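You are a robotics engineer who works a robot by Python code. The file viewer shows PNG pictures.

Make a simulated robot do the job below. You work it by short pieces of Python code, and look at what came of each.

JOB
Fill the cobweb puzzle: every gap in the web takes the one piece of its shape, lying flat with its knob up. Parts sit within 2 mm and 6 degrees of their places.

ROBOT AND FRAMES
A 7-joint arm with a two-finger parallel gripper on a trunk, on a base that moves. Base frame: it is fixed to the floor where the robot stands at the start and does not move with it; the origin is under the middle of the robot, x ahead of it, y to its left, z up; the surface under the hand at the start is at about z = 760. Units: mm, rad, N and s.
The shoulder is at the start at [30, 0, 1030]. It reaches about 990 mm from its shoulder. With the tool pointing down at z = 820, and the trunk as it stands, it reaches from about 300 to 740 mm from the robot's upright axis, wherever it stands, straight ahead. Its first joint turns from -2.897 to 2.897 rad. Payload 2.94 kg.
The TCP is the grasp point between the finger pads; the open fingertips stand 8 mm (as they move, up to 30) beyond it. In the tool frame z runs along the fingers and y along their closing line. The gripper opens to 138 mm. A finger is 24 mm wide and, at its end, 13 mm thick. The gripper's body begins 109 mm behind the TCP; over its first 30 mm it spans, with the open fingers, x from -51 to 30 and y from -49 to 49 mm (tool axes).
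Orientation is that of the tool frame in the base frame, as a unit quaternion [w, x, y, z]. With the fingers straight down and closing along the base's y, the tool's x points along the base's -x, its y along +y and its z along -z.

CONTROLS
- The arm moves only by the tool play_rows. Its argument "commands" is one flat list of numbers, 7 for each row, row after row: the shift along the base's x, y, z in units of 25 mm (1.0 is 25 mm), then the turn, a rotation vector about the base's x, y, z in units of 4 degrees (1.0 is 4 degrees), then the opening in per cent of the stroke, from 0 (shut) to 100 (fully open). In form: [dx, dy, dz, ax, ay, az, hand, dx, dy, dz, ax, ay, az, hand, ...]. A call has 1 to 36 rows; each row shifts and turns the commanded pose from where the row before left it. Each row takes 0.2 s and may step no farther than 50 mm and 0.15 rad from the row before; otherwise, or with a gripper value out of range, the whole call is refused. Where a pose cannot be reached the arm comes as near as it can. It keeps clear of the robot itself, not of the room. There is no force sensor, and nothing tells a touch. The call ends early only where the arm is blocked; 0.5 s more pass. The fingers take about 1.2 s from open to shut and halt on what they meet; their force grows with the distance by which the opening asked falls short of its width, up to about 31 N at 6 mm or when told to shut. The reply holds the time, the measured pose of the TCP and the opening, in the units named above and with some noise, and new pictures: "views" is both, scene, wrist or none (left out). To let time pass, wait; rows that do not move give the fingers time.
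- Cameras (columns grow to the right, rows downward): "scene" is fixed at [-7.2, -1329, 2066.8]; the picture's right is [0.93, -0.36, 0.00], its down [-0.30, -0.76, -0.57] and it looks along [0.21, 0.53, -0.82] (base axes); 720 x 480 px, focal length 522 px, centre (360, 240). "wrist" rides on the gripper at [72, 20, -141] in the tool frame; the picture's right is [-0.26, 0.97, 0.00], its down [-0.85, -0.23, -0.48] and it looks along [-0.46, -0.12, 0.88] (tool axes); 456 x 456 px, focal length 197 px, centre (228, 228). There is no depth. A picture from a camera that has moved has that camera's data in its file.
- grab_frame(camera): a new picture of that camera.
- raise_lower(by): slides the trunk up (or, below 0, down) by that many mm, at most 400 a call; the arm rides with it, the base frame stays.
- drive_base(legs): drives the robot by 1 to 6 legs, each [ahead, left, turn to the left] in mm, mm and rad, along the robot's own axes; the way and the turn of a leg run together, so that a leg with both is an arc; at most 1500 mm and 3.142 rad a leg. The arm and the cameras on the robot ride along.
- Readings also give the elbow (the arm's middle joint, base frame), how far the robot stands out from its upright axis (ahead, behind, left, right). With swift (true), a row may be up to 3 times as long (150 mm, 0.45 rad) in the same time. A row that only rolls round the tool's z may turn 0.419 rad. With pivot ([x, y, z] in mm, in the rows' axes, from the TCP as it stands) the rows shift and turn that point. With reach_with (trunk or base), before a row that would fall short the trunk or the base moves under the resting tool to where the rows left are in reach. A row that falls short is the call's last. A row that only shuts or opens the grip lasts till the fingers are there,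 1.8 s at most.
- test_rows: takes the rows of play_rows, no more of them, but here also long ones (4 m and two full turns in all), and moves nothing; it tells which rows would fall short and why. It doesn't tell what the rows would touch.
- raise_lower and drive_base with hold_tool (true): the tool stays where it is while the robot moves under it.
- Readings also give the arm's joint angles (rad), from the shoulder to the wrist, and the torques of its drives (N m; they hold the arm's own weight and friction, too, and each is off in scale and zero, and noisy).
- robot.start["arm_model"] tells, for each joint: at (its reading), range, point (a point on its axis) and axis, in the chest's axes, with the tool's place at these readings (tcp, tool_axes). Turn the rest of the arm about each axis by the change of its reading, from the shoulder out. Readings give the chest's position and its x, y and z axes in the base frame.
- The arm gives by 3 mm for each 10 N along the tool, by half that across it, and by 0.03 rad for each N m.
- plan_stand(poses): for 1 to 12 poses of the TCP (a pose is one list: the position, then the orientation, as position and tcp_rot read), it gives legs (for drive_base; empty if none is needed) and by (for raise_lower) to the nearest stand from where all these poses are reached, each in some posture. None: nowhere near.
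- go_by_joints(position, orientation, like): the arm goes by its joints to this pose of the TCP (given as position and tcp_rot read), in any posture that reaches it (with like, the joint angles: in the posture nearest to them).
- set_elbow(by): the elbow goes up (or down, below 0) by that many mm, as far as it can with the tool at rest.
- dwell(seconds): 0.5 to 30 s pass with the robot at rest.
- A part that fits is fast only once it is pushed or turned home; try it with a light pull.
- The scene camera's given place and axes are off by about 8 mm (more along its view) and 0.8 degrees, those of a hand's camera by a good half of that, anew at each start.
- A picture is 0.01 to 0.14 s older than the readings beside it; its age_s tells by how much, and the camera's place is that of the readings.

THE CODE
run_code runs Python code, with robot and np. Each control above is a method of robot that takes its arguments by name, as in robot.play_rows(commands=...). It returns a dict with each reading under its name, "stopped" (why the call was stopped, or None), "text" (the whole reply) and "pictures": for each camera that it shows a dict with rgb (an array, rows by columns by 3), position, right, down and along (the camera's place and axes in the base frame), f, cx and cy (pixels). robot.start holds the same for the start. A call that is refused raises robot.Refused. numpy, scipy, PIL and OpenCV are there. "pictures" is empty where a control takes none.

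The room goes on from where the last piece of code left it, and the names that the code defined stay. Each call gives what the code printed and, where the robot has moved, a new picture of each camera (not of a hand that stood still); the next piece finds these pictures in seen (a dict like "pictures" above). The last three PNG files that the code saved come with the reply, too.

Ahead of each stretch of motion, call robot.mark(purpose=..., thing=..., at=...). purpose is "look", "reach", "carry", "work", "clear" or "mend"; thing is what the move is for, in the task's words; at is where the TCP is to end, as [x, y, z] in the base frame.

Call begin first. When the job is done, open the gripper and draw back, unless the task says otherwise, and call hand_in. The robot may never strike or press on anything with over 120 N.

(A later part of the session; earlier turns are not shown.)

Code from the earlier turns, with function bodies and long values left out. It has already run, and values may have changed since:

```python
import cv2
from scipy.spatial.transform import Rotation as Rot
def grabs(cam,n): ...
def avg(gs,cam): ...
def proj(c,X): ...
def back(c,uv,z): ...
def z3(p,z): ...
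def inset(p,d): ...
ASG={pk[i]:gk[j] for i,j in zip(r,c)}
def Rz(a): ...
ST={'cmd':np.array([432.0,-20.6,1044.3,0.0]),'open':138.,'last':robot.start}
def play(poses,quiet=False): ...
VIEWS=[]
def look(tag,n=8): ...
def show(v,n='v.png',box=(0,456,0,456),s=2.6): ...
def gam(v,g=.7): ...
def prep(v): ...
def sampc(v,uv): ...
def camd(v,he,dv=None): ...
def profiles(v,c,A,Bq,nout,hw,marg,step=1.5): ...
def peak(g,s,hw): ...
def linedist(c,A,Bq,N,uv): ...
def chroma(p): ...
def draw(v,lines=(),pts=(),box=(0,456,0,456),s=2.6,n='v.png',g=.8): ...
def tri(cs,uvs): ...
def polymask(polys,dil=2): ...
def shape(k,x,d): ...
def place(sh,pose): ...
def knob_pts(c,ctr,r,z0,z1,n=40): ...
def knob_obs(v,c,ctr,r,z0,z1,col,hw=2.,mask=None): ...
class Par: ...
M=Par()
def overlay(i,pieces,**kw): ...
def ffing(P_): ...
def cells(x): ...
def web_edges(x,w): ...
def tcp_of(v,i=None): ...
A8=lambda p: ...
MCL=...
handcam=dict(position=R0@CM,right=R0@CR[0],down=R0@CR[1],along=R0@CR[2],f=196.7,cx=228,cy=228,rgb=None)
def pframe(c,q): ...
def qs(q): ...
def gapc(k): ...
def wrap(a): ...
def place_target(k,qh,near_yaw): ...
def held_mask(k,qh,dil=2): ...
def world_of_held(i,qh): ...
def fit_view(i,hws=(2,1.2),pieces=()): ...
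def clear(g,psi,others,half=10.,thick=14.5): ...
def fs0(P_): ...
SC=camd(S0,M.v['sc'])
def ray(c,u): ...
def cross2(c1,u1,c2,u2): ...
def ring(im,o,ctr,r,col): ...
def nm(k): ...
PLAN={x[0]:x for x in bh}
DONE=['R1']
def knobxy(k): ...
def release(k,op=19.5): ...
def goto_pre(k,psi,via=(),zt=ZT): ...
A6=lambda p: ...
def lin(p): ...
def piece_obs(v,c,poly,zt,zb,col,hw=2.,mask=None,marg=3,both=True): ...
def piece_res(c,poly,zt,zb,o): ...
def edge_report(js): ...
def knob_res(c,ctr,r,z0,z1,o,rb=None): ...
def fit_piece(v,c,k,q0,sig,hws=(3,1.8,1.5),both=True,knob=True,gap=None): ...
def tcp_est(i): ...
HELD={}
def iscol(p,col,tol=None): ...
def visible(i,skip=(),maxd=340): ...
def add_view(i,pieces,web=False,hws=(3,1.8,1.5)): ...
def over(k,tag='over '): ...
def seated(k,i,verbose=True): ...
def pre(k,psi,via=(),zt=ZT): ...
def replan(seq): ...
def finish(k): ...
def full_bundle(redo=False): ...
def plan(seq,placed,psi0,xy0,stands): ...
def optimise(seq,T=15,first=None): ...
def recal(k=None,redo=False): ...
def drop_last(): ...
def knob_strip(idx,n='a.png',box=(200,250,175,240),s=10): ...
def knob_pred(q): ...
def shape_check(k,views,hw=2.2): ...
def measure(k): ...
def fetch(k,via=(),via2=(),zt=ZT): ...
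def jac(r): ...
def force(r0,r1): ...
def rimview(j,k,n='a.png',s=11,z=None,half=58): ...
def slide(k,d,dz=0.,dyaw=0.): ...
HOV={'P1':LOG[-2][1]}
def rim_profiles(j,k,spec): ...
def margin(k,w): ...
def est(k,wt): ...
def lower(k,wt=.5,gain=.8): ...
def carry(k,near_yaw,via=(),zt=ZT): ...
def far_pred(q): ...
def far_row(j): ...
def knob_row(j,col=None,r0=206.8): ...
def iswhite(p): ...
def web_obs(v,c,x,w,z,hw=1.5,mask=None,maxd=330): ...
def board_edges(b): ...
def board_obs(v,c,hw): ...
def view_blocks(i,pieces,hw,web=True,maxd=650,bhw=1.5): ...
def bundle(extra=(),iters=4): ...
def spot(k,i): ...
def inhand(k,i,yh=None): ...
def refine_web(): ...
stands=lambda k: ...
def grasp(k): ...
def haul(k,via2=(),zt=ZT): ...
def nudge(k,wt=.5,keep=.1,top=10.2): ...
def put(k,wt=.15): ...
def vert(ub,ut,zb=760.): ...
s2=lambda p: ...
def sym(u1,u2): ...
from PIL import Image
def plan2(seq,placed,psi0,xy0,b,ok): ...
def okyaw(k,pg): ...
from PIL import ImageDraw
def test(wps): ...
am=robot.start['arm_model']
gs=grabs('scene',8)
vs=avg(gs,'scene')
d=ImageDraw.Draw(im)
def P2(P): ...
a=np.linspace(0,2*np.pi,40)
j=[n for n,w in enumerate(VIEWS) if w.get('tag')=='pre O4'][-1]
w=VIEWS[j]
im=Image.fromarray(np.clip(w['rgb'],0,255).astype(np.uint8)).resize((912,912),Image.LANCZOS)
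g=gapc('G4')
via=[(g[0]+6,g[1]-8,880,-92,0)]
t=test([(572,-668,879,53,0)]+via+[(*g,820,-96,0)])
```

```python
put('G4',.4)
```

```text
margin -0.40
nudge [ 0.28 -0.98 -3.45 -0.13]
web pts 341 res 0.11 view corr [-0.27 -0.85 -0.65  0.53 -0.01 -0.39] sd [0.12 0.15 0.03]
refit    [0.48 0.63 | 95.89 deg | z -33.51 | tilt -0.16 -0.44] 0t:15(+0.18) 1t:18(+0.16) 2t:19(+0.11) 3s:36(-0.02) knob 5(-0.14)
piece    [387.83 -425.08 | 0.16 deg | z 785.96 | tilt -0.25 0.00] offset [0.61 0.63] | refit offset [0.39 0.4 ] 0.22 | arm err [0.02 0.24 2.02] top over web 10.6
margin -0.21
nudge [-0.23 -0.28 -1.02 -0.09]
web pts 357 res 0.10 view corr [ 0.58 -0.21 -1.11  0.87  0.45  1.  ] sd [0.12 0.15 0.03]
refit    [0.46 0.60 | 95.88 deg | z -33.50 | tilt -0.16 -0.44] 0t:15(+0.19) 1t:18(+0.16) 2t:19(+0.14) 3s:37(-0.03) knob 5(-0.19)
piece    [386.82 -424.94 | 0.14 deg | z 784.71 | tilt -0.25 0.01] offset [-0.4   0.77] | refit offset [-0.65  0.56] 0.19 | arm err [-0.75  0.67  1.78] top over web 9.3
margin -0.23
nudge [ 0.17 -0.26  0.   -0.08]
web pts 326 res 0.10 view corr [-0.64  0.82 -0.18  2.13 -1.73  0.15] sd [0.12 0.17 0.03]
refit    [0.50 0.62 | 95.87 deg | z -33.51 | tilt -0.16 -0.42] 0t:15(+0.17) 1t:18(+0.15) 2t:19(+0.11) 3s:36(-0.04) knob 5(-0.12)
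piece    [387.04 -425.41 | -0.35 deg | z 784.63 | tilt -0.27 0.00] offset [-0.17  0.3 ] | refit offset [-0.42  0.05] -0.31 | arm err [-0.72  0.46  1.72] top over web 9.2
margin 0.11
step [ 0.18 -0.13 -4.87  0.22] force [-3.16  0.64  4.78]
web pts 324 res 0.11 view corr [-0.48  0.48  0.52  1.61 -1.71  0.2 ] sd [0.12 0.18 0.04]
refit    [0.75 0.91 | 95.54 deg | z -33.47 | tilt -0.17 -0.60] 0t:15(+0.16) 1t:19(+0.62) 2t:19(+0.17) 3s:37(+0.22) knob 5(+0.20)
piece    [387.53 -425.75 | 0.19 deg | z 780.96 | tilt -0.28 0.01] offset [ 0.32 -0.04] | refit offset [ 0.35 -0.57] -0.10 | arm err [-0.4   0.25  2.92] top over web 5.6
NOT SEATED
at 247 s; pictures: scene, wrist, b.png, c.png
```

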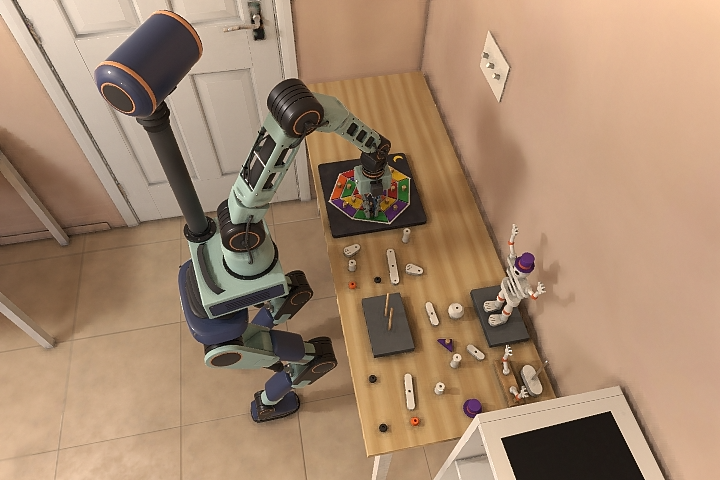

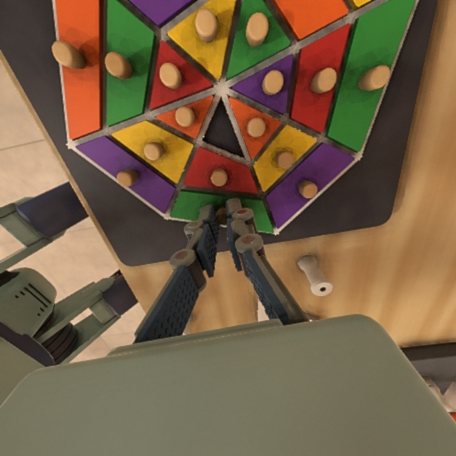

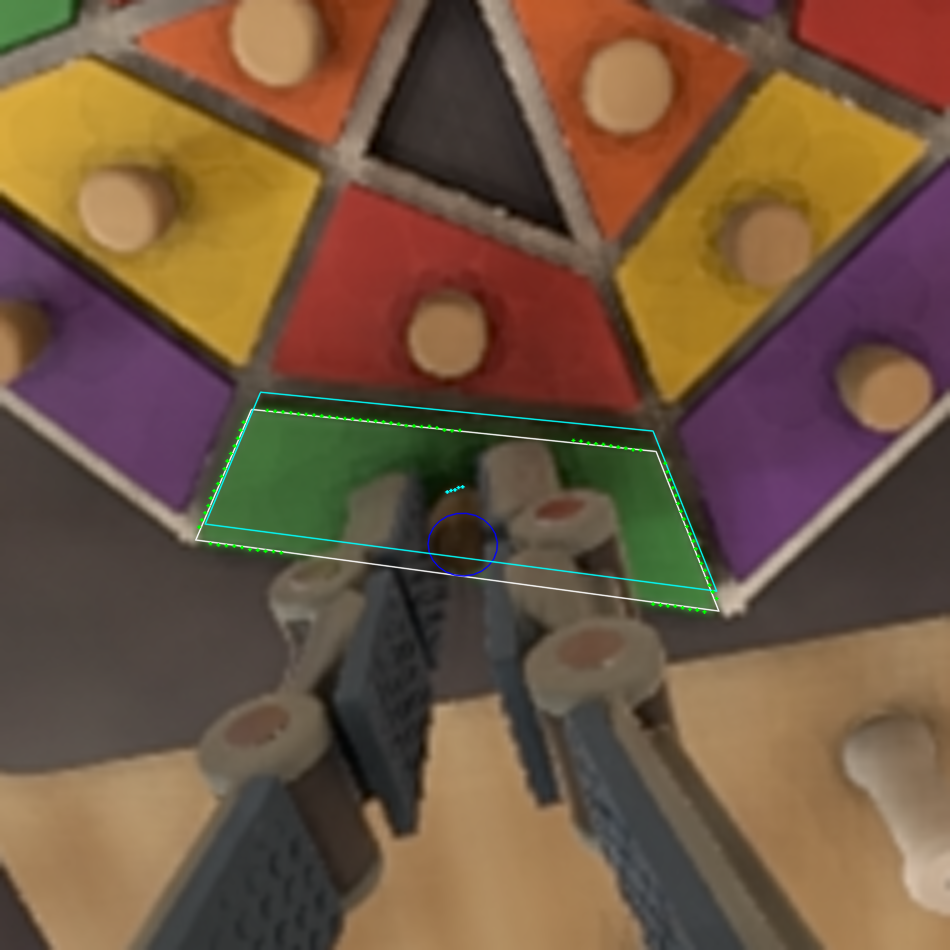

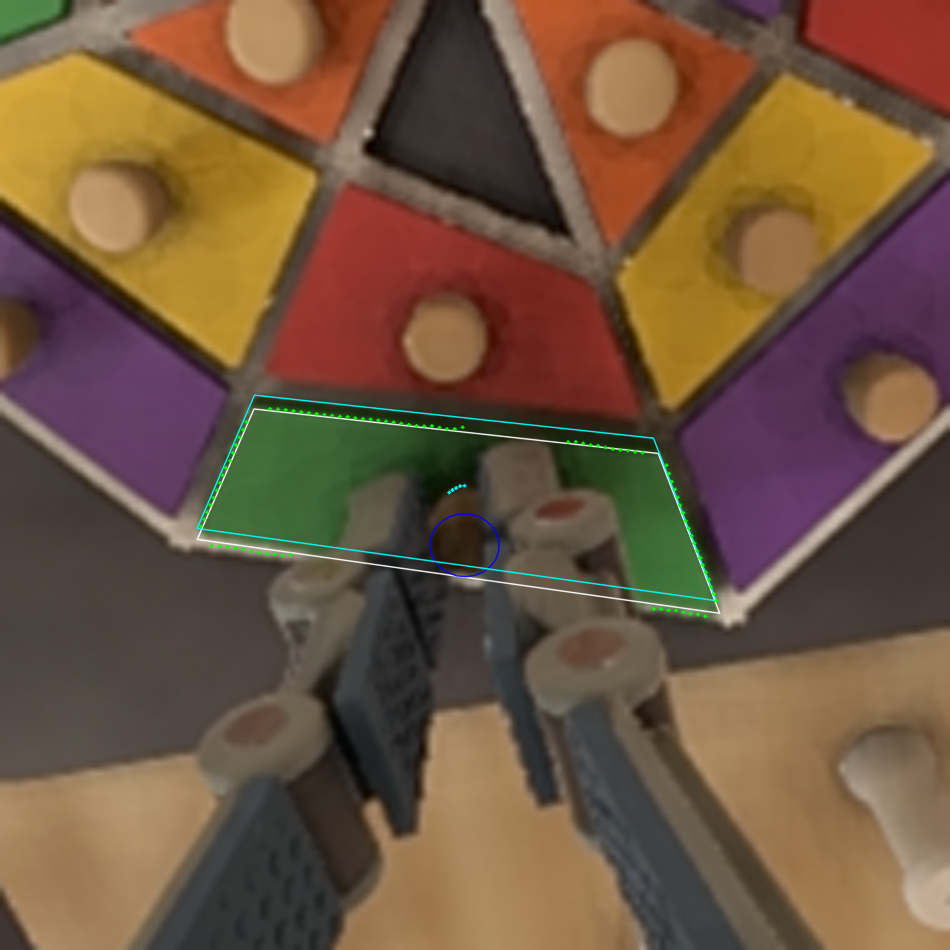

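```python
k='G4'; q=HELD[k]['q']; n=len(VIEWS)
for i in range(n-4,n):
    v=VIEWS[i]; m0=v['mask']; v['mask']=MCL
    q2,sd,info=fit_piece(v,camd(handcam,M.v['he']),k,q,[1,1,.03,3,.06,.06]); v['mask']=m0
    print(v['tag'],qs(q2),'sd',sd[:4],np.degrees(sd[4:]),info,'knob',knob_row(i,'G'))
    print('    world',qs(world_of_held(i,q2)), v['read']['joint torques'],v['read']['opening'])
A=np.clip(VIEWS[n-2]['rgb'],0,255).astype(np.uint8)[180:245,160:290]; B=np.clip(VIEWS[n-1]['rgb'],0,255).astype(np.uint8)[180:245,160:290]
im=Image.fromarray(np.vstack([A,B])).resize((1300,1300),Image.BICUBIC); im.save('a.png')
print(cells(M.v['web'])[ASG[k]])
```

```text
over G4 [0.19 0.88 | 95.58 deg | z -32.42 | tilt -0.61 -0.18] sd [0.11 0.16 0.01 0.3 ] [0.66 0.71] 0t:15(+0.01) 1t:18(+0.01) 2t:19(-0.03) 3s:37(-0.05) knob 5(-0.03) knob 207.05691783341112
    world [387.88 -425.05 | -0.09 deg | z 787.16 | tilt -0.05 0.45] [-0.01, -11.28, 0.28, -6.18, -0.04, -0.08, 0.08] 12.7
over G4 [0.13 0.80 | 95.67 deg | z -32.36 | tilt -0.36 -0.20] sd [0.11 0.16 0.01 0.3 ] [0.66 0.69] 0t:15(-0.01) 1t:18(+0.01) 2t:19(-0.03) 3s:38(-0.05) knob 5(-0.07) knob 207.06982244711335
    world [386.79 -424.84 | -0.02 deg | z 785.97 | tilt -0.09 0.21] [-0.79, -11.89, -0.03, -5.91, -0.12, -0.06, 0.17] 12.7
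over G4 [0.21 0.84 | 95.60 deg | z -32.46 | tilt -0.47 -0.07] sd [0.11 0.16 0.01 0.3 ] [0.66 0.7 ] 0t:15(+0.00) 1t:18(+0.01) 2t:19(-0.05) 3s:37(-0.04) knob 5(+0.03) knob 206.96640770309162
    world [387.05 -425.40 | -0.58 deg | z 785.80 | tilt 0.04 0.30] [0.0, -11.65, 0.36, -5.83, 0.01, -0.02, 0.12] 12.7
down G4 [0.47 1.20 | 95.22 deg | z -31.99 | tilt -1.42 -2.74] sd [0.11 0.16 0.01 0.3 ] [0.7  0.78] 0t:15(-0.05) 1t:18(+0.03) 2t:19(-0.02) 3s:37(+0.03) knob 4(+0.42) knob 206.91257234948853
    world [387.87 -426.03 | -0.42 deg | z 782.59 | tilt -2.54 1.51] [0.48, -10.53, -0.44, -6.63, -0.22, -0.57, 0.1] 12.7
[[ 357.14 -388.95]
 [ 330.03 -412.67]
 [ 431.23 -470.71]
 [ 428.66 -425.89]]
at 247 s; pictures: a.png
```

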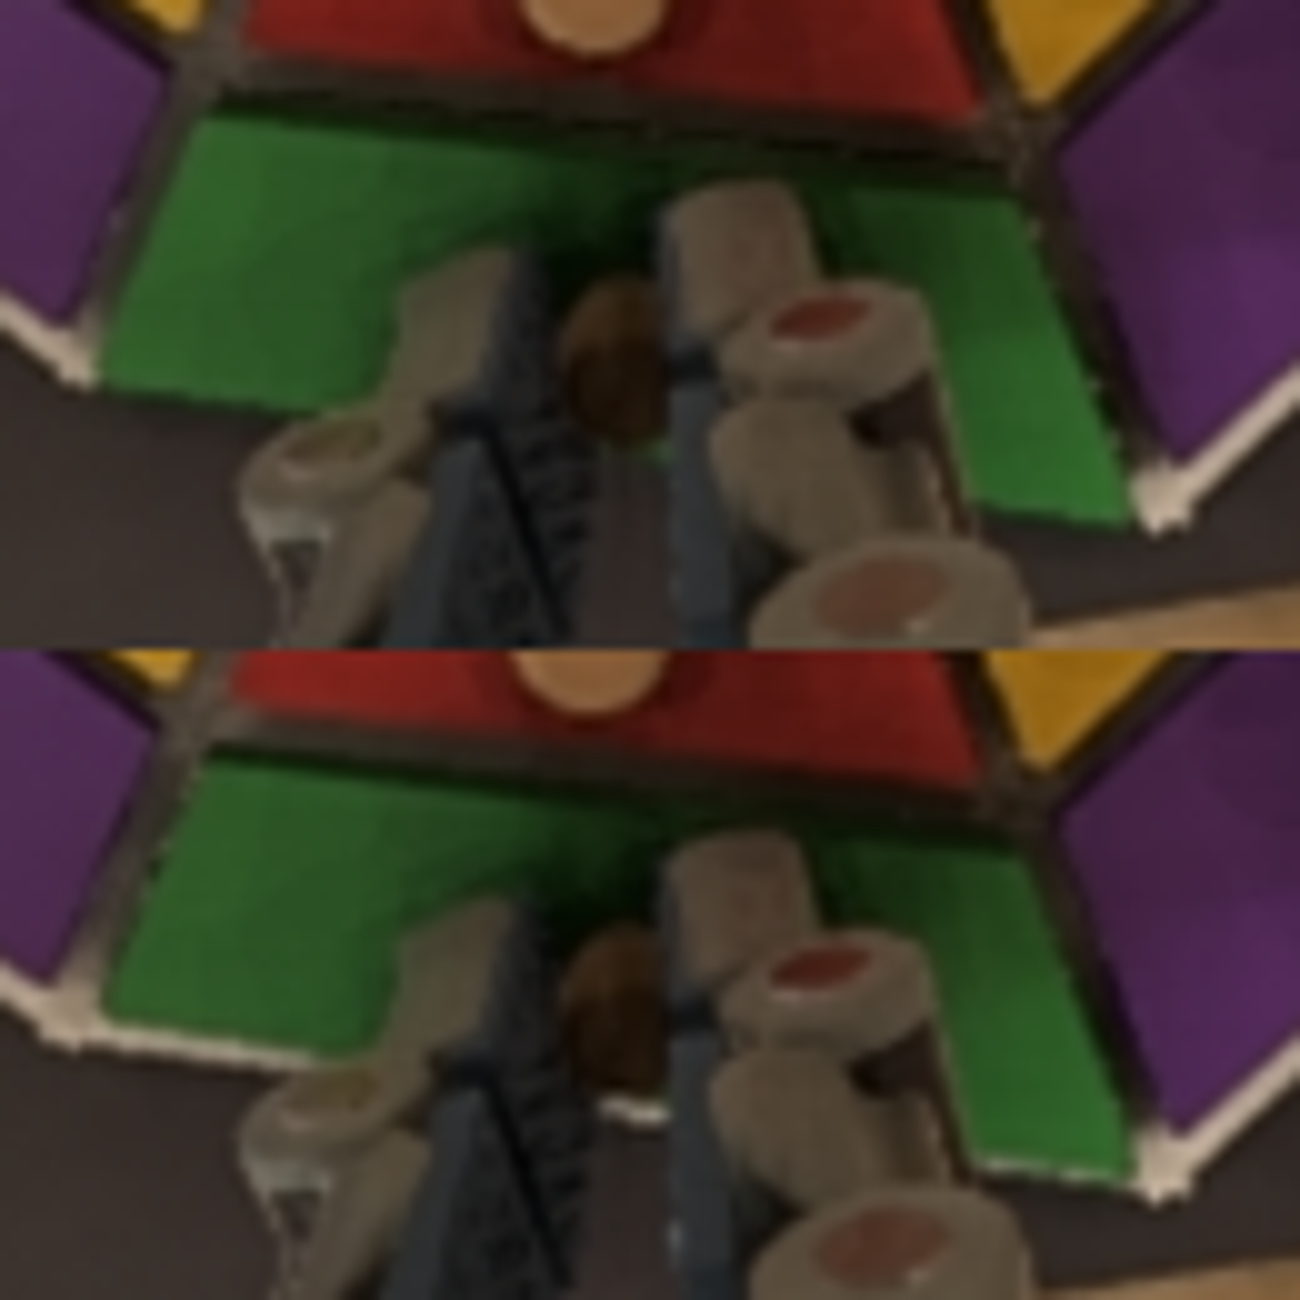

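```python
def corners(k,i,sig=[1,1,.03,3,.06,.06]):
    v=VIEWS[i]; m0=v['mask']; v['mask']=MCL
    q2,sd,info=fit_piece(v,camd(handcam,M.v['he']),k,HELD[k]['q'],sig); v['mask']=m0
    w=world_of_held(i,q2); Rp=Rot.from_rotvec([w[4],w[5],0]).as_matrix()@Rz(w[2]); sh=shape(k,M.v['web'],M.v['d'][0])
    top=z3(sh,0)@Rp.T+[w[0],w[1],w[3]]; bot=z3(sh,-M.v['th'][0])@Rp.T+[w[0],w[1],w[3]]
    g=inset(cells(M.v['web'])[ASG[k]],M.v['w'][0]); e=np.roll(g,-1,0)-g; e/=np.linalg.norm(e,axis=1)[:,None]; nn=np.stack([-e[:,1],e[:,0]],1)
    print(v['tag'],'bottom corners',bot[:,:2].round(1).tolist(),'z over threads',bot[:,2]-M.v['zw'][0])
    for j in range(len(g)): print('  side',j,'inward n',nn[j],'gap at its two ends',[round(float((bot[m%len(g),:2]-g[j])@nn[j]),2) for m in(j,j+1)])
corners('G4',n-2); corners('G4',n-1); print(M.v['th'],M.v['w'],M.v['d'])
```

```text
over G4 bottom corners [[357.7, -391.5], [334.5, -411.4], [427.7, -466.1], [425.9, -427.6]] z over threads [1.89 2.   1.48 1.51]
  side 0 inward n [ 0.66 -0.75] gap at its two ends [0.24, -0.07]
  side 1 inward n [0.5  0.87] gap at its two ends [1.32, 0.22]
  side 2 inward n [-1.   -0.06] gap at its two ends [1.25, 0.86]
  side 3 inward n [-0.46 -0.89] gap at its two ends [0.8, 0.01]
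down G4 bottom corners [[358.2, -392.7], [335.1, -412.5], [428.4, -466.9], [426.5, -428.6]] z over threads [-2.2  -0.71 -0.76 -2.41]
  side 0 inward n [ 0.66 -0.75] gap at its two ends [1.43, 1.2]
  side 1 inward n [0.5  0.87] gap at its two ends [0.62, -0.17]
  side 2 inward n [-1.   -0.06] gap at its two ends [0.54, 0.28]
  side 3 inward n [-0.46 -0.89] gap at its two ends [1.33, 0.77]
[8.7] [2.05] [2.67]
at 247 s; pictures: none, as the robot has not moved
```

```python
slide('G4',np.array([.5,.87])*.95,dz=1.5,dyaw=.2); corners('G4',len(VIEWS)-1)
```

```text
t=247.8 rows 1 cmd [ 387.5  -424.91  813.17  -95.56] err [ 0.3  -1.09  1.33] yawerr -0.03 tilt [ 0.15 -0.17] open 12.7
force [-2.04 -1.52  2.13]
web pts 339 res 0.11 view corr [-0.5   0.11  0.54  2.82 -1.81 -0.2 ] sd [0.11 0.16 0.03]
refit    [0.69 0.89 | 95.60 deg | z -33.48 | tilt -0.17 -0.58] 0t:15(+0.16) 1t:19(+0.75) 2t:19(+0.17) 3s:37(+0.21) knob 5(+0.25)
piece    [387.46 -425.56 | 0.10 deg | z 780.99 | tilt -0.27 0.06] offset [0.24 0.15] | refit offset [ 0.25 -0.32] -0.13 | arm err [-0.92 -0.39  1.45] top over web 5.6
down G4 bottom corners [[358.1, -392.4], [335.0, -412.2], [428.2, -466.8], [426.4, -428.4]] z over threads [-1.82 -0.11 -0.56 -2.34]
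  side 0 inward n [ 0.66 -0.75] gap at its two ends [1.17, 0.87]
  side 1 inward n [0.5  0.87] gap at its two ends [0.89, -0.14]
  side 2 inward n [-1.   -0.06] gap at its two ends [0.73, 0.4]
  side 3 inward n [-0.46 -0.89] gap at its two ends [1.26, 0.51]
at 248 s; pictures: scene, wrist, c.png
```

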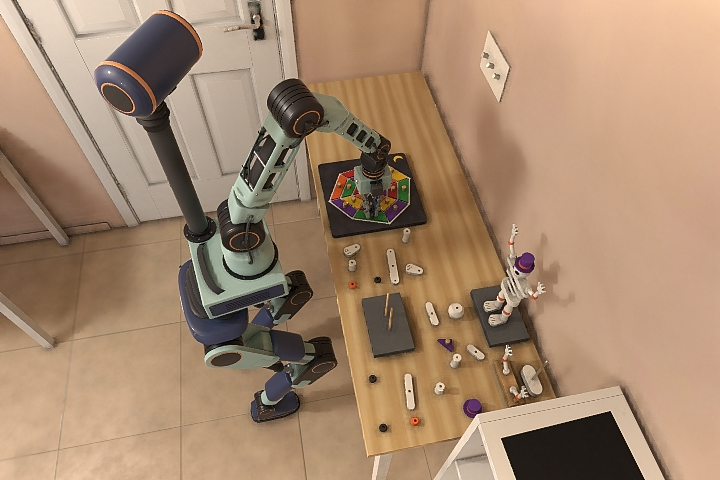

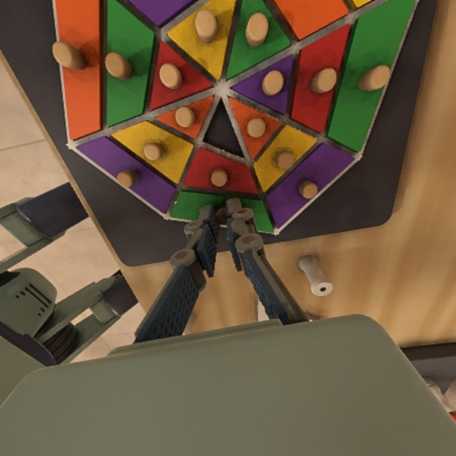

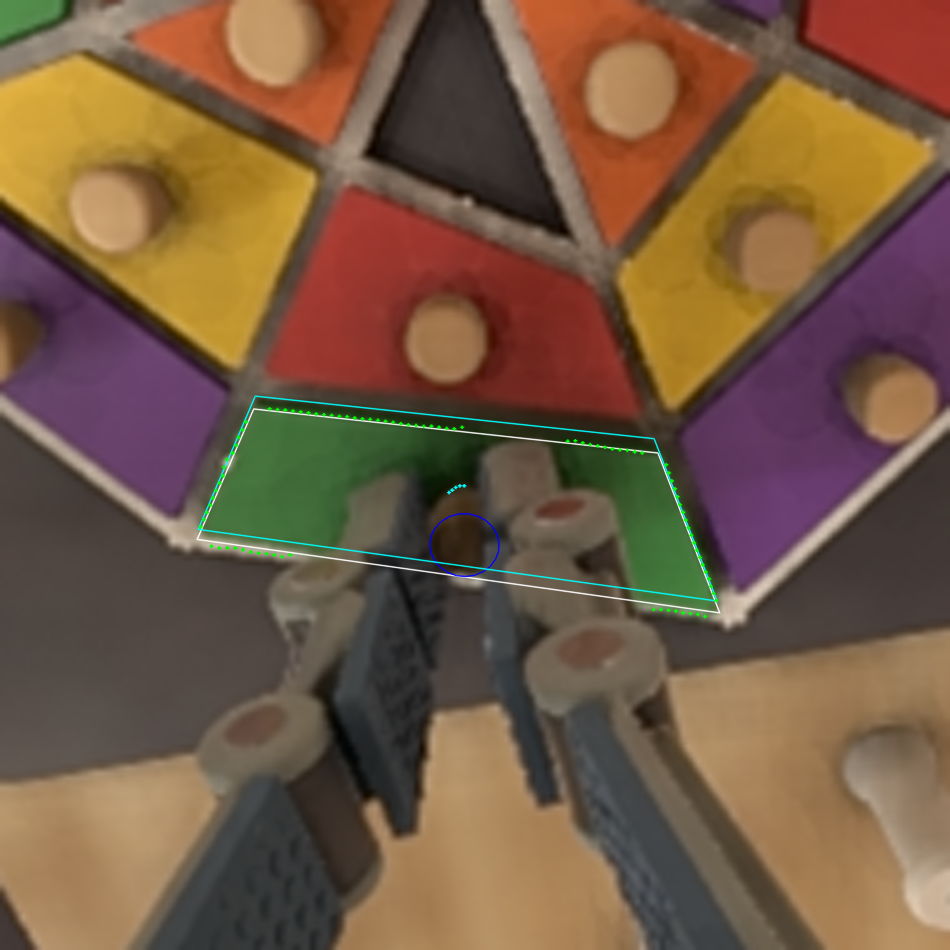

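```python
c0=ST['cmd'].copy(); tg=c0+np.r_[0,0,2.2,.25]; robot.mark(purpose='mend',thing=nm('G4'),at=[float(x) for x in tg[:3]])
r=play([np.r_[tg,0],np.r_[tg,0]]); print('force',force(HOV['G4'],r)); over('G4','down '); corners('G4',len(VIEWS)-1)
```

```text
t=248.3 rows 2 cmd [ 387.5  -424.91  815.37  -95.31] err [ 0.9  -0.79  0.83] yawerr -0.20 tilt [-0.01 -0.16] open 12.7
force [-1.11 -2.17 -1.77]
web pts 352 res 0.11 view corr [-0.16 -0.79  0.28  0.05 -0.81  0.81] sd [0.12 0.15 0.03]
refit    [0.86 0.99 | 95.49 deg | z -33.48 | tilt -0.17 -0.60] 0t:15(+0.18) 1t:18(+0.64) 2t:19(+0.14) 3s:36(+0.20) knob 5(+0.07)
piece    [388.04 -425.34 | 0.17 deg | z 782.23 | tilt -0.42 0.10] offset [0.82 0.37] | refit offset [ 0.91 -0.28] -0.17 | arm err [-0.31 -0.07  0.49] top over web 6.9
down G4 bottom corners [[358.7, -392.5], [335.6, -412.3], [429.0, -466.6], [427.0, -428.3]] z over threads [-1.2   0.41  0.58 -1.27]
  side 0 inward n [ 0.66 -0.75] gap at its two ends [1.58, 1.37]
  side 1 inward n [0.5  0.87] gap at its two ends [1.02, 0.35]
  side 2 inward n [-1.   -0.06] gap at its two ends [-0.02, -0.24]
  side 3 inward n [-0.46 -0.89] gap at its two ends [0.86, 0.37]
at 248 s; pictures: scene, wrist, c.png
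```

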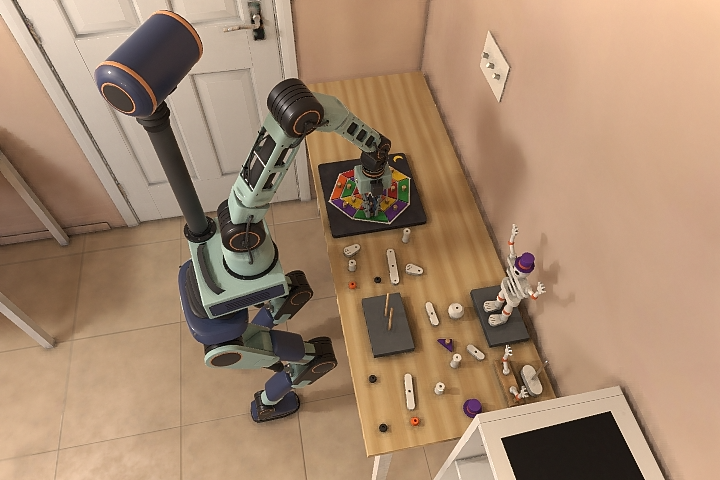

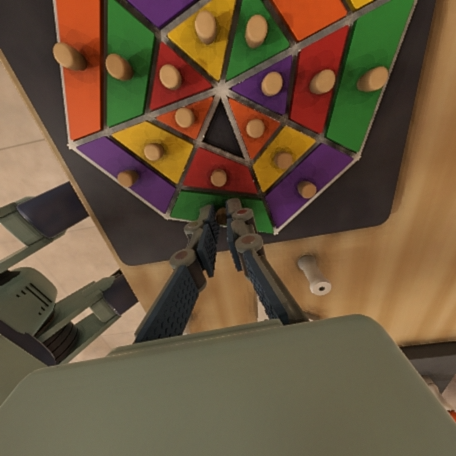

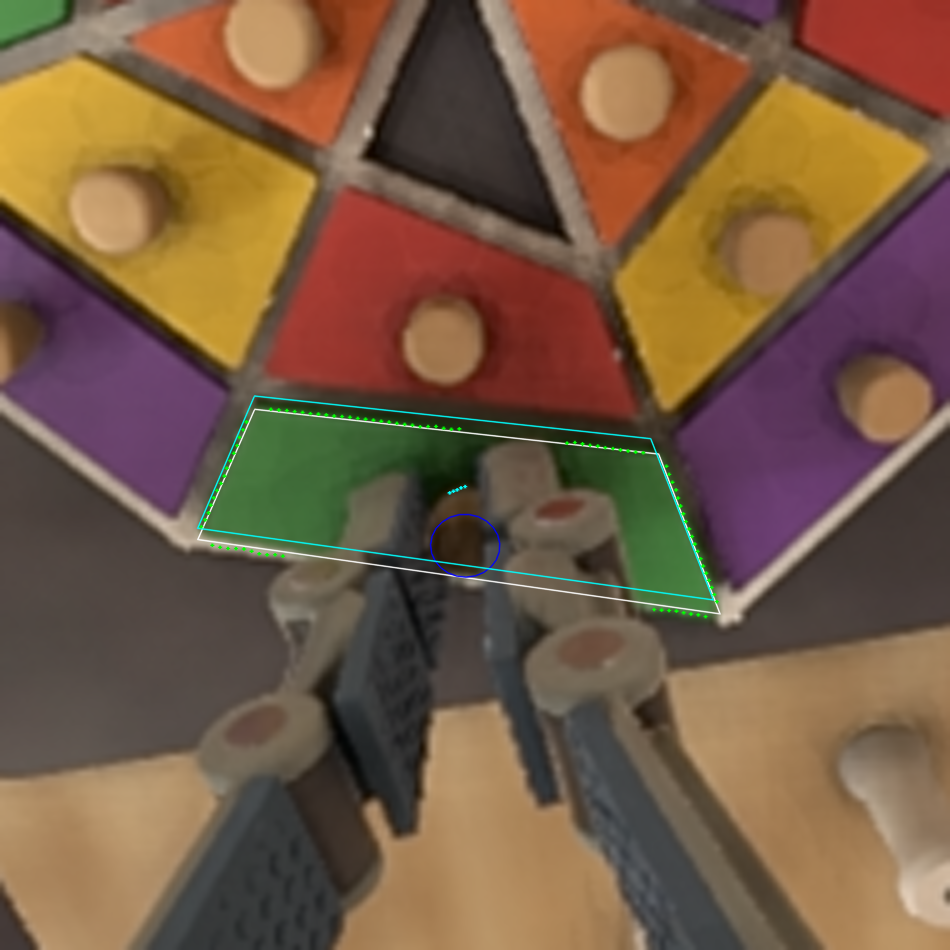

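```python
k='G4'; n=len(VIEWS); q=HELD[k]['q']; h=camd(handcam,M.v['he'])
sh=shape(k,M.v['web'],M.v['d'][0]); cp=pframe(h,q)
mk=np.zeros((456,456),np.uint8); e=proj(cp,z3(sh[[1,2]],0)); cv2.line(mk,tuple(int(round(x)) for x in e[0]),tuple(int(round(x)) for x in e[1]),1,5)
for i in range(n-7,n):
    v=VIEWS[i]; m0=v['mask']; v['mask']=MCL|(mk>0)
    q2,sd,info=fit_piece(v,h,k,np.r_[q[:3],-32.9,q[4:]],[1,1,.03,.05,.002,.004]); v['mask']=m0
    s=''
    if v['tag'][:4] in('over','down'):
        w=world_of_held(i,q2); s='world off %s yaw %.2f top %.1f'%(w[:2]-gapc(k),np.degrees(w[2]),w[3]-M.v['zw'][0])
    print(v['tag'],qs(q2),info,s)
def shift(i,j,box):
    x0,x1,y0,y1=box; f=lambda t:cv2.cvtColor(np.float32(VIEWS[t]['rgb']),cv2.COLOR_RGB2GRAY)
    A=f(i)[y0:y1,x0:x1]; B=f(j)[y0-3:y1+3,x0-3:x1+3]; W=np.float32([[1,0,3],[0,1,3]])
    cc,W=cv2.findTransformECC(A,B,W,cv2.MOTION_TRANSLATION,(3,100,1e-6),None,1); return (W[:,2]-3).round(2),round(cc,3)
for j in range(n-3,n): print('fingers L,R,knob',shift(n-4,j,(188,212,222,245)),shift(n-4,j,(228,250,204,232)),shift(n-4,j,(217,228,206,222)))
```

```text
over G4 [0.23 0.65 | 95.86 deg | z -32.89 | tilt -0.15 -0.28] 0t:14(+0.06) 2t:17(+0.03) 3s:38(-0.07) knob 4(-0.10) world off [-0.38  1.18] yaw 0.16 top 14.3
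over G4 [0.24 0.74 | 95.86 deg | z -32.90 | tilt -0.15 -0.30] 0t:14(+0.04) 2t:17(-0.01) 3s:37(-0.06) knob 5(-0.15) world off [0.51 0.63] yaw 0.19 top 11.3
over G4 [0.20 0.67 | 95.89 deg | z -32.89 | tilt -0.15 -0.30] 0t:14(+0.06) 2t:18(+0.01) 3s:38(-0.07) knob 4(-0.17) world off [-0.56  0.81] yaw 0.19 top 10.1
over G4 [0.27 0.71 | 95.82 deg | z -32.90 | tilt -0.15 -0.30] 0t:14(+0.03) 2t:17(-0.01) 3s:38(-0.08) knob 5(-0.11) world off [-0.3   0.27] yaw -0.36 top 10.0
down G4 [0.45 1.16 | 95.23 deg | z -32.90 | tilt -0.14 -0.32] 0t:14(+0.02) 2t:16(+0.02) 3s:37(-0.05) knob 4(+0.16) world off [ 0.62 -0.3 ] yaw -0.40 top 6.3
down G4 [0.38 1.13 | 95.32 deg | z -32.89 | tilt -0.14 -0.31] 0t:14(+0.03) 2t:16(+0.05) 3s:37(-0.05) knob 5(+0.14) world off [ 0.52 -0.04] yaw -0.41 top 6.3
down G4 [0.57 1.21 | 95.23 deg | z -32.90 | tilt -0.14 -0.33] 0t:14(+0.02) 2t:16(-0.02) 3s:37(-0.02) knob 4(-0.07) world off [ 1.16 -0.01] yaw -0.43 top 7.6
fingers L,R,knob (array([-0.09,  0.03], dtype=float32), 0.994) (array([ 0.04, -0.03], dtype=float32), 0.992) (array([ 0.13, -0.01], dtype=float32), 0.992)
fingers L,R,knob (array([-0.08,  0.07], dtype=float32), 0.994) (array([ 0.06, -0.05], dtype=float32), 0.992) (array([ 0.14, -0.  ], dtype=float32), 0.992)
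fingers L,R,knob (array([-0.02,  0.07], dtype=float32), 0.994) (array([ 0.01, -0.03], dtype=float32), 0.995) (array([ 0.25, -0.04], dtype=float32), 0.971)
at 248 s; pictures: none, as the robot has not moved
```

```python
HELD['G4']['q']=np.r_[.5,1.17,np.radians(95.27),-32.9,q[4],q[5]]
c0=ST['cmd'].copy(); tg=c0+np.r_[-.95,.15,0,.3]; robot.mark(purpose='mend',thing=nm('G4'),at=[float(x) for x in tg[:3]])
r=play([np.r_[tg,0],np.r_[tg,0]]); print('force',force(HOV['G4'],r)); w=over('G4','down '); print('margin',margin('G4',w))
def refit3(i):
    v=VIEWS[i]; m0=v['mask']; v['mask']=MCL|(mk>0); q=HELD['G4']['q']
    q2,sd,info=fit_piece(v,h,'G4',q,[1,1,.03,.05,.002,.004]); v['mask']=m0; w=world_of_held(i,q2)
    print(qs(q2),info,'world off %s yaw %.2f top %.1f margin %.2f'%(w[:2]-gapc('G4'),np.degrees(w[2]),w[3]-M.v['zw'][0],margin('G4',w))); return w
w=refit3(len(VIEWS)-1)
```

```text
t=248.8 rows 2 cmd [ 386.55 -424.76  815.37  -95.01] err [ 1.35 -0.74  0.03] yawerr 0.07 tilt [-0.08 -0.08] open 12.7
force [ 0.03 -1.19 -0.5 ]
web pts 346 res 0.10 view corr [ 0.07  0.65 -0.39  0.93 -0.45  0.5 ] sd [0.11 0.15 0.03]
refit    [0.73 1.11 | 95.30 deg | z -32.79 | tilt -0.16 -0.61] 0t:15(+0.11) 1t:18(+0.41) 2t:19(+0.06) 3s:37(+0.22) knob 4(+0.09)
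piece    [387.83 -425.21 | 0.13 deg | z 783.30 | tilt -0.44 0.07] offset [0.61 0.5 ] | refit offset [0.54 0.28] 0.16 | arm err [0.1  0.22 0.83] top over web 7.9
margin -0.18874778835223274
[0.54 1.18 | 95.26 deg | z -32.90 | tilt -0.14 -0.33] 0t:14(+0.00) 2t:16(-0.02) 3s:37(-0.02) knob 4(-0.12) world off [0.62 0.46] yaw 0.12 top 7.9 margin -0.16
at 249 s; pictures: scene, wrist, c.png
```

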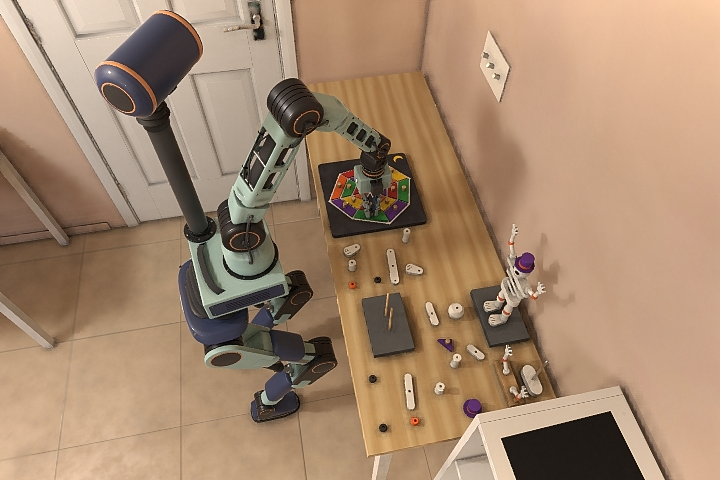

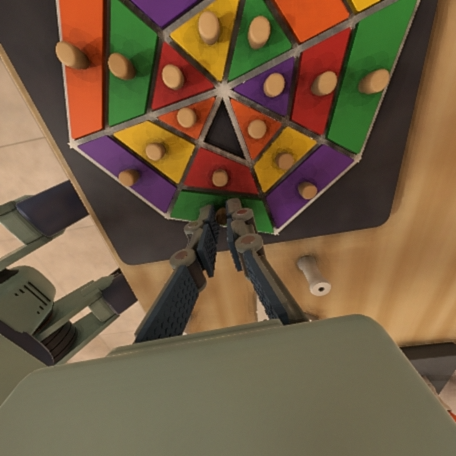

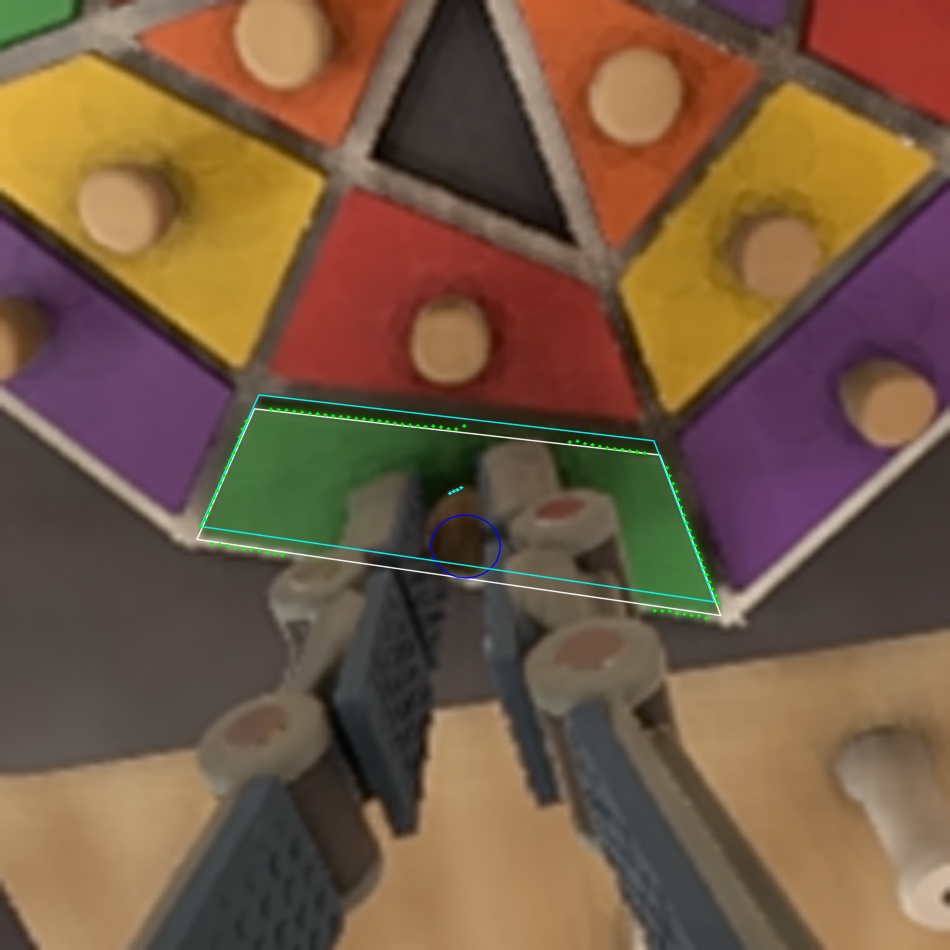

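```python
HOV['G4']=ST['last']; c0=ST['cmd'].copy(); tg=c0+np.r_[-.25,-.25,-5.7,-.05]; robot.mark(purpose='mend',thing=nm('G4'),at=[float(x) for x in tg[:3]])
r=play([np.r_[tg[:2],c0[2]-1,tg[3],0],np.r_[tg[:2],c0[2]-3.2,tg[3],0],np.r_[tg,0]]); print('force',force(HOV['G4'],r),r['joint torques'],HOV['G4']['joint torques']); w=over('G4','down '); w=refit3(len(VIEWS)-1)
```

```text
t=249.8 rows 3 cmd [ 386.3  -425.01  809.67  -95.06] err [ 1.1  -1.19  1.93] yawerr 0.12 tilt [0.08 0.08] open 12.7
force [-0.05 -0.05  3.54] [-1.09, -10.51, 0.33, -5.32, 0.07, -0.12, 0.12] [-0.82, -11.86, 0.68, -6.03, 0.06, -0.19, 0.18]
web pts 337 res 0.12 view corr [-0.45 -0.9   1.24  0.51 -0.22  1.29] sd [0.11 0.16 0.03]
refit    [0.58 0.80 | 95.49 deg | z -32.79 | tilt -0.16 -0.50] 0t:15(+0.11) 1t:15(+1.15) 2t:19(+0.09) 3s:32(+0.05) knob 5(+0.18)
piece    [387.59 -426.13 | 0.11 deg | z 779.00 | tilt -0.37 0.19] offset [ 0.37 -0.42] | refit offset [-0.   -0.47] 0.32 | arm err [ 0.18 -0.49  2.23] top over web 3.6
[0.39 0.86 | 95.45 deg | z -32.89 | tilt -0.15 -0.30] 0t:14(+0.03) 2t:16(+0.01) 3s:17(-0.19) knob 5(-0.07) world off [ 0.07 -0.28] yaw 0.29 top 3.6 margin 0.15
at 250 s; pictures: scene, wrist, c.png
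```

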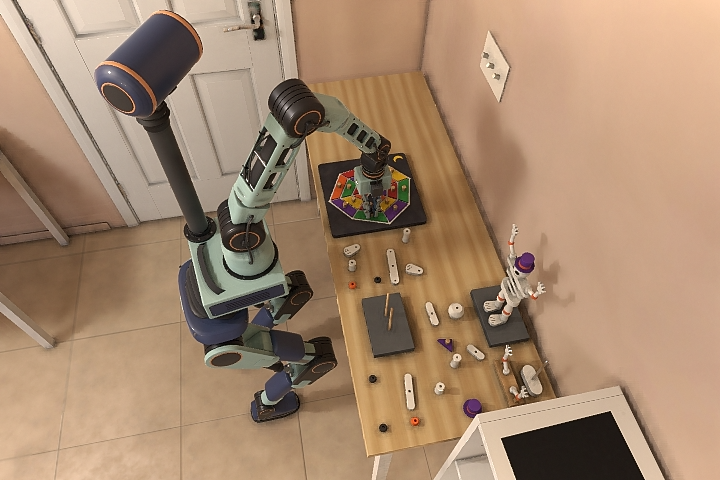

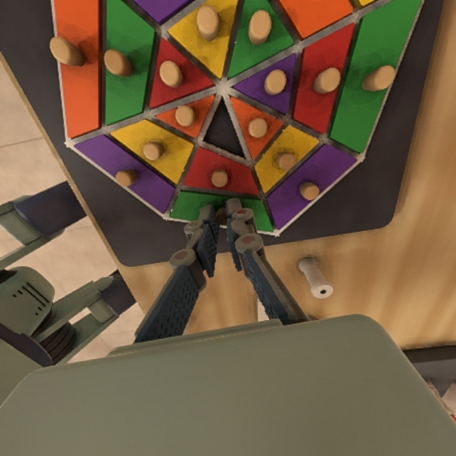

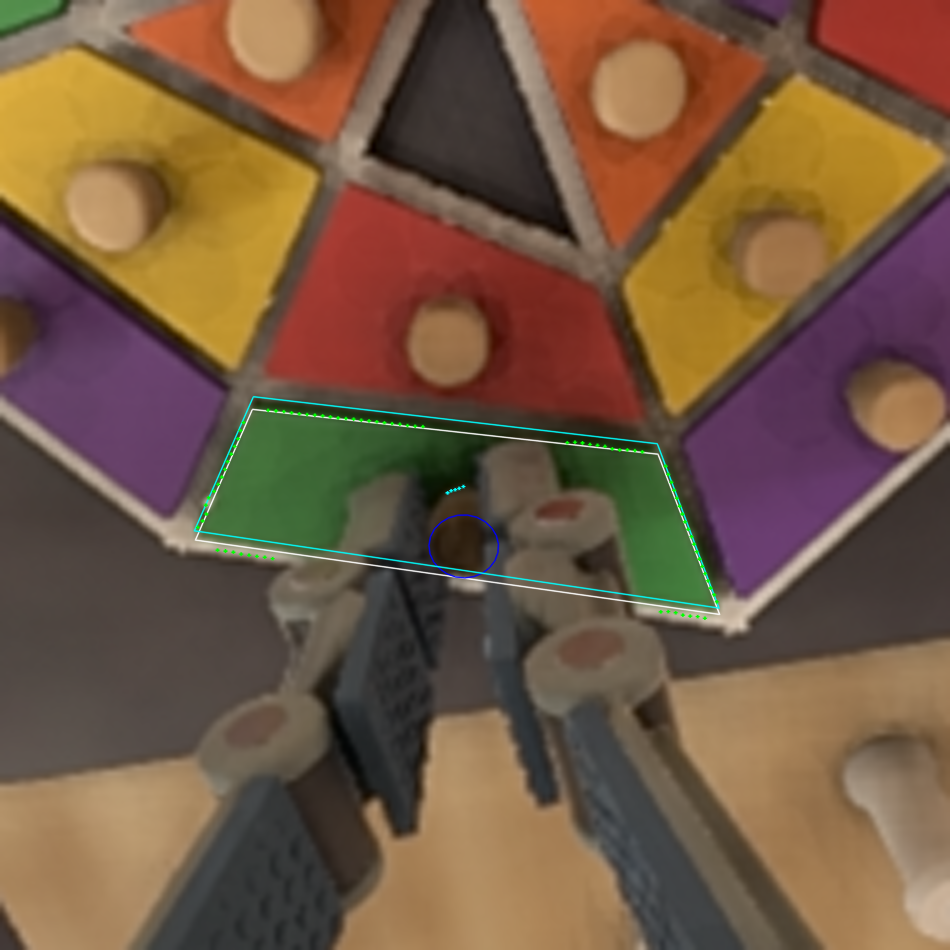

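```python
cam_p=np.array([72,20,-141.]); rt=np.array([-.26,.97,0]); dn=np.array([-.85,-.23,-.48]); al=np.array([-.46,-.12,.88])
def onx(u,v_,x):
    d=al+rt*(u-228)/197+dn*(v_-228)/197; return cam_p+d*(x-cam_p[0])/d[0]
for nme,u,v_ in [('R pin1',253,210.5),('R pin1 outer',263,212),('R pin2',262,236),('R pin2 outer',276,240),('L pin1',183.5,227.5),('L pin1 outer',175.5,231),('L pin2',170,258),('L pin2 outer',158.5,263),('R tip outer',247.5,198),('L tip outer',191,214)]:
    print(nme,onx(u,v_,12.).round(1),onx(u,v_,15.).round(1))
j=[n for n,w in enumerate(VIEWS) if w.get('tag')=='after drive 2'][-1]; c=camd(VIEWS[j],M.v['he'])
print('bone C top',back(c,np.array([[504/3,553/3]]),811.),'foot',back(c,np.array([[533/3,526/3]]),763.),M.v['pP5'])
```

```text
R pin1 [12.  23.4 -8.4] [ 15.   23.2 -15. ]
R pin1 outer [ 12.   29.7 -14.9] [ 15.   29.3 -21.2]
R pin2 [ 12.   24.2 -45.3] [ 15.   24.  -50.1]
R pin2 outer [ 12.   30.7 -52.2] [ 15.   30.1 -56.7]
L pin1 [ 12.  -30.9  -8.5] [ 15.  -28.3 -15.1]
L pin1 outer [ 12.  -36.8 -11.3] [ 15.  -33.9 -17.8]
L pin2 [ 12.  -31.5 -46.6] [ 15.  -29.  -51.3]
L pin2 outer [ 12.  -38.1 -49.2] [ 15.  -35.2 -53.8]
R tip outer [12.  21.9 19.5] [15.  21.8 11.5]
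L tip outer [ 12.  -28.9  15.4] [ 15.  -26.4   7.5]
bone C top [[ 413.9  -945.77  811.  ]] foot [[ 414.22 -944.59  763.  ]] [ 421.24 -886.14   -2.69]
at 250 s; pictures: none, as the robot has not moved
```

```python
oth=[ASG[d] for d in DONE]+[ASG['G4']]
print([(a,round(clear(ASG['P5'],a,oth,half=8.75),1)) for a in range(140,172,2)])
PLAN['P5']=('P5',0,154.,4)
finish('G4'); pre('P5',0.); print(ST['last']['elbow'])
```

```text
[(140, np.float64(3.6)), (142, np.float64(3.9)), (144, np.float64(4.1)), (146, np.float64(4.3)), (148, np.float64(4.4)), (150, np.float64(4.5)), (152, np.float64(4.6)), (154, np.float64(4.6)), (156, np.float64(4.6)), (158, np.float64(4.5)), (160, np.float64(4.4)), (162, np.float64(4.2)), (164, np.float64(4.0)), (166, np.float64(3.8)), (168, np.float64(3.5)), (170, np.float64(3.2))]
t=253.8 rows 15 cmd [ 421.24 -886.14  846.      0.  ] err [ 0.76 -1.16  0.  ] yawerr 0.00 tilt [0.23 0.11] open 28.0
moved by [ 0.03 -1.6  -0.07] view [ 0.    0.   -0.03  0.21 -0.05  0.  ] ['P5']
P5 planned (5, 0) turn 157.6 edge pts [ 9 20  6] best [(0.64, (5, 0), 158.4), (8.7, (5, 0), -78.8)]
[142.0, -740.9, 1270.1]
at 254 s; pictures: scene, wrist, p.png
```

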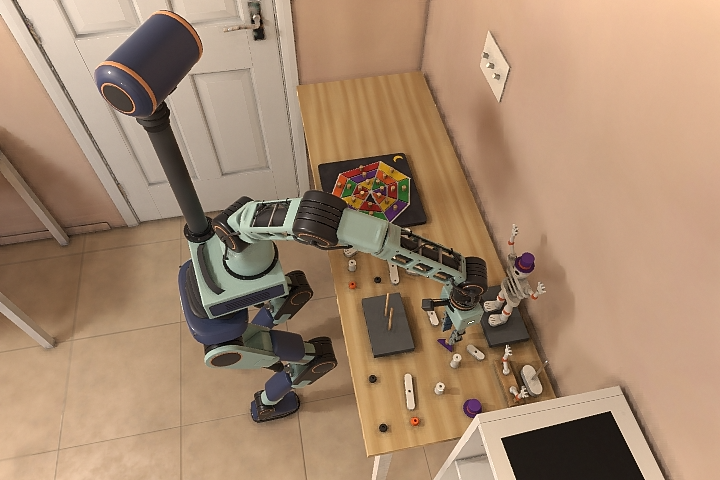

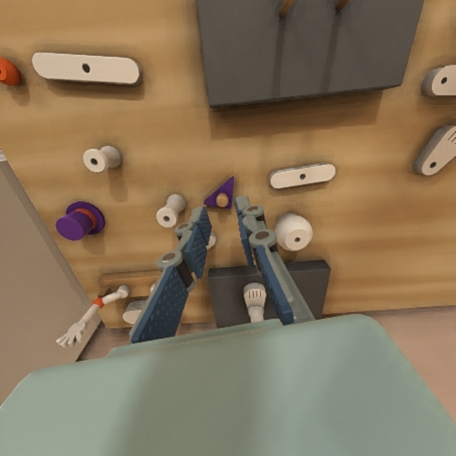

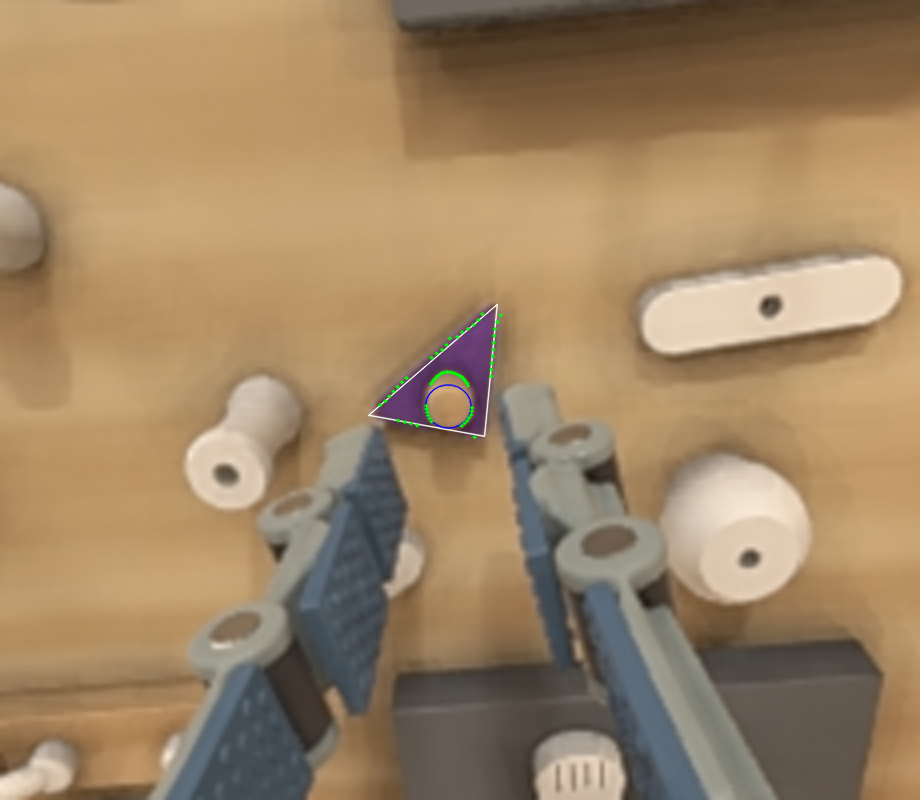

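```python
g=gapc('P5'); PLAN['P5']=('P5',0,157.6,4.5); via=[(g[0],g[1]-10,880,154,0)]
t=test([(421,-887,879,0,0)]+via+[(*g,820,157.6,0)])
assert 'every row' in t['text']
haul('P5',via,875); seated('G4',len(VIEWS)-1)
```

```text
23 every row is in reach
t=255.6 rows 5 cmd [ 420.94 -887.76  800.9     0.  ] err [ 1.06 -0.14  0.5 ] yawerr -0.11 tilt [0.11 0.11] open 12.7
expected [-0.74 0.31 | -157.49 deg | z -34.06 | tilt -0.23 -0.08] []
in hand  [-0.66 0.67 | -157.46 deg | z -34.06 | tilt -0.23 -0.09] sd [0.21 0.13] 0.19 0t:4(-0.08) 1s:8(+0.04) knob 4(-0.30)
knob foot says +0.26, far edge -0.51 -> x -0.52
clearance 3.5
t=261.5 rows 27 cmd [ 412.97 -359.92  821.44  157.61] err [ 0.63 -1.48  0.26] yawerr 0.13 tilt [0.16 0.2 ] open 12.7
web pts 267 res 0.12 view corr [-0.51  1.2  -0.48  0.12 -1.27  0.38] sd [0.12 0.13 0.07]
refit    [-0.23 0.99 | -158.16 deg | z -34.06 | tilt -0.23 -0.08] 0t:3(+0.03) 1s:5(-0.07) knob 6(+0.17)
piece    [414.65 -360.90 | 0.05 deg | z 789.06 | tilt 0.54 0.15] offset [1.79 0.43] | refit offset [1.4  0.24] -0.66 | arm err [ 1.55 -0.34  1.68] top over web 13.7
knob foot [0.77 0.56] joints [0.497, 0.784, 1.119, 1.983, -0.874, 0.967, -1.689]
G4 off [-2.8 -0.7] turn 0.5 dz -3.2 (0.4) tilt [-1.79  3.19] 0t:14(-0.05) 1t:62(+0.01) 2s:26(-0.40) 3s:44(+0.44) knob 15(+0.88) 18(-0.18)
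at 261 s; pictures: scene, wrist, a.png, b.png
```

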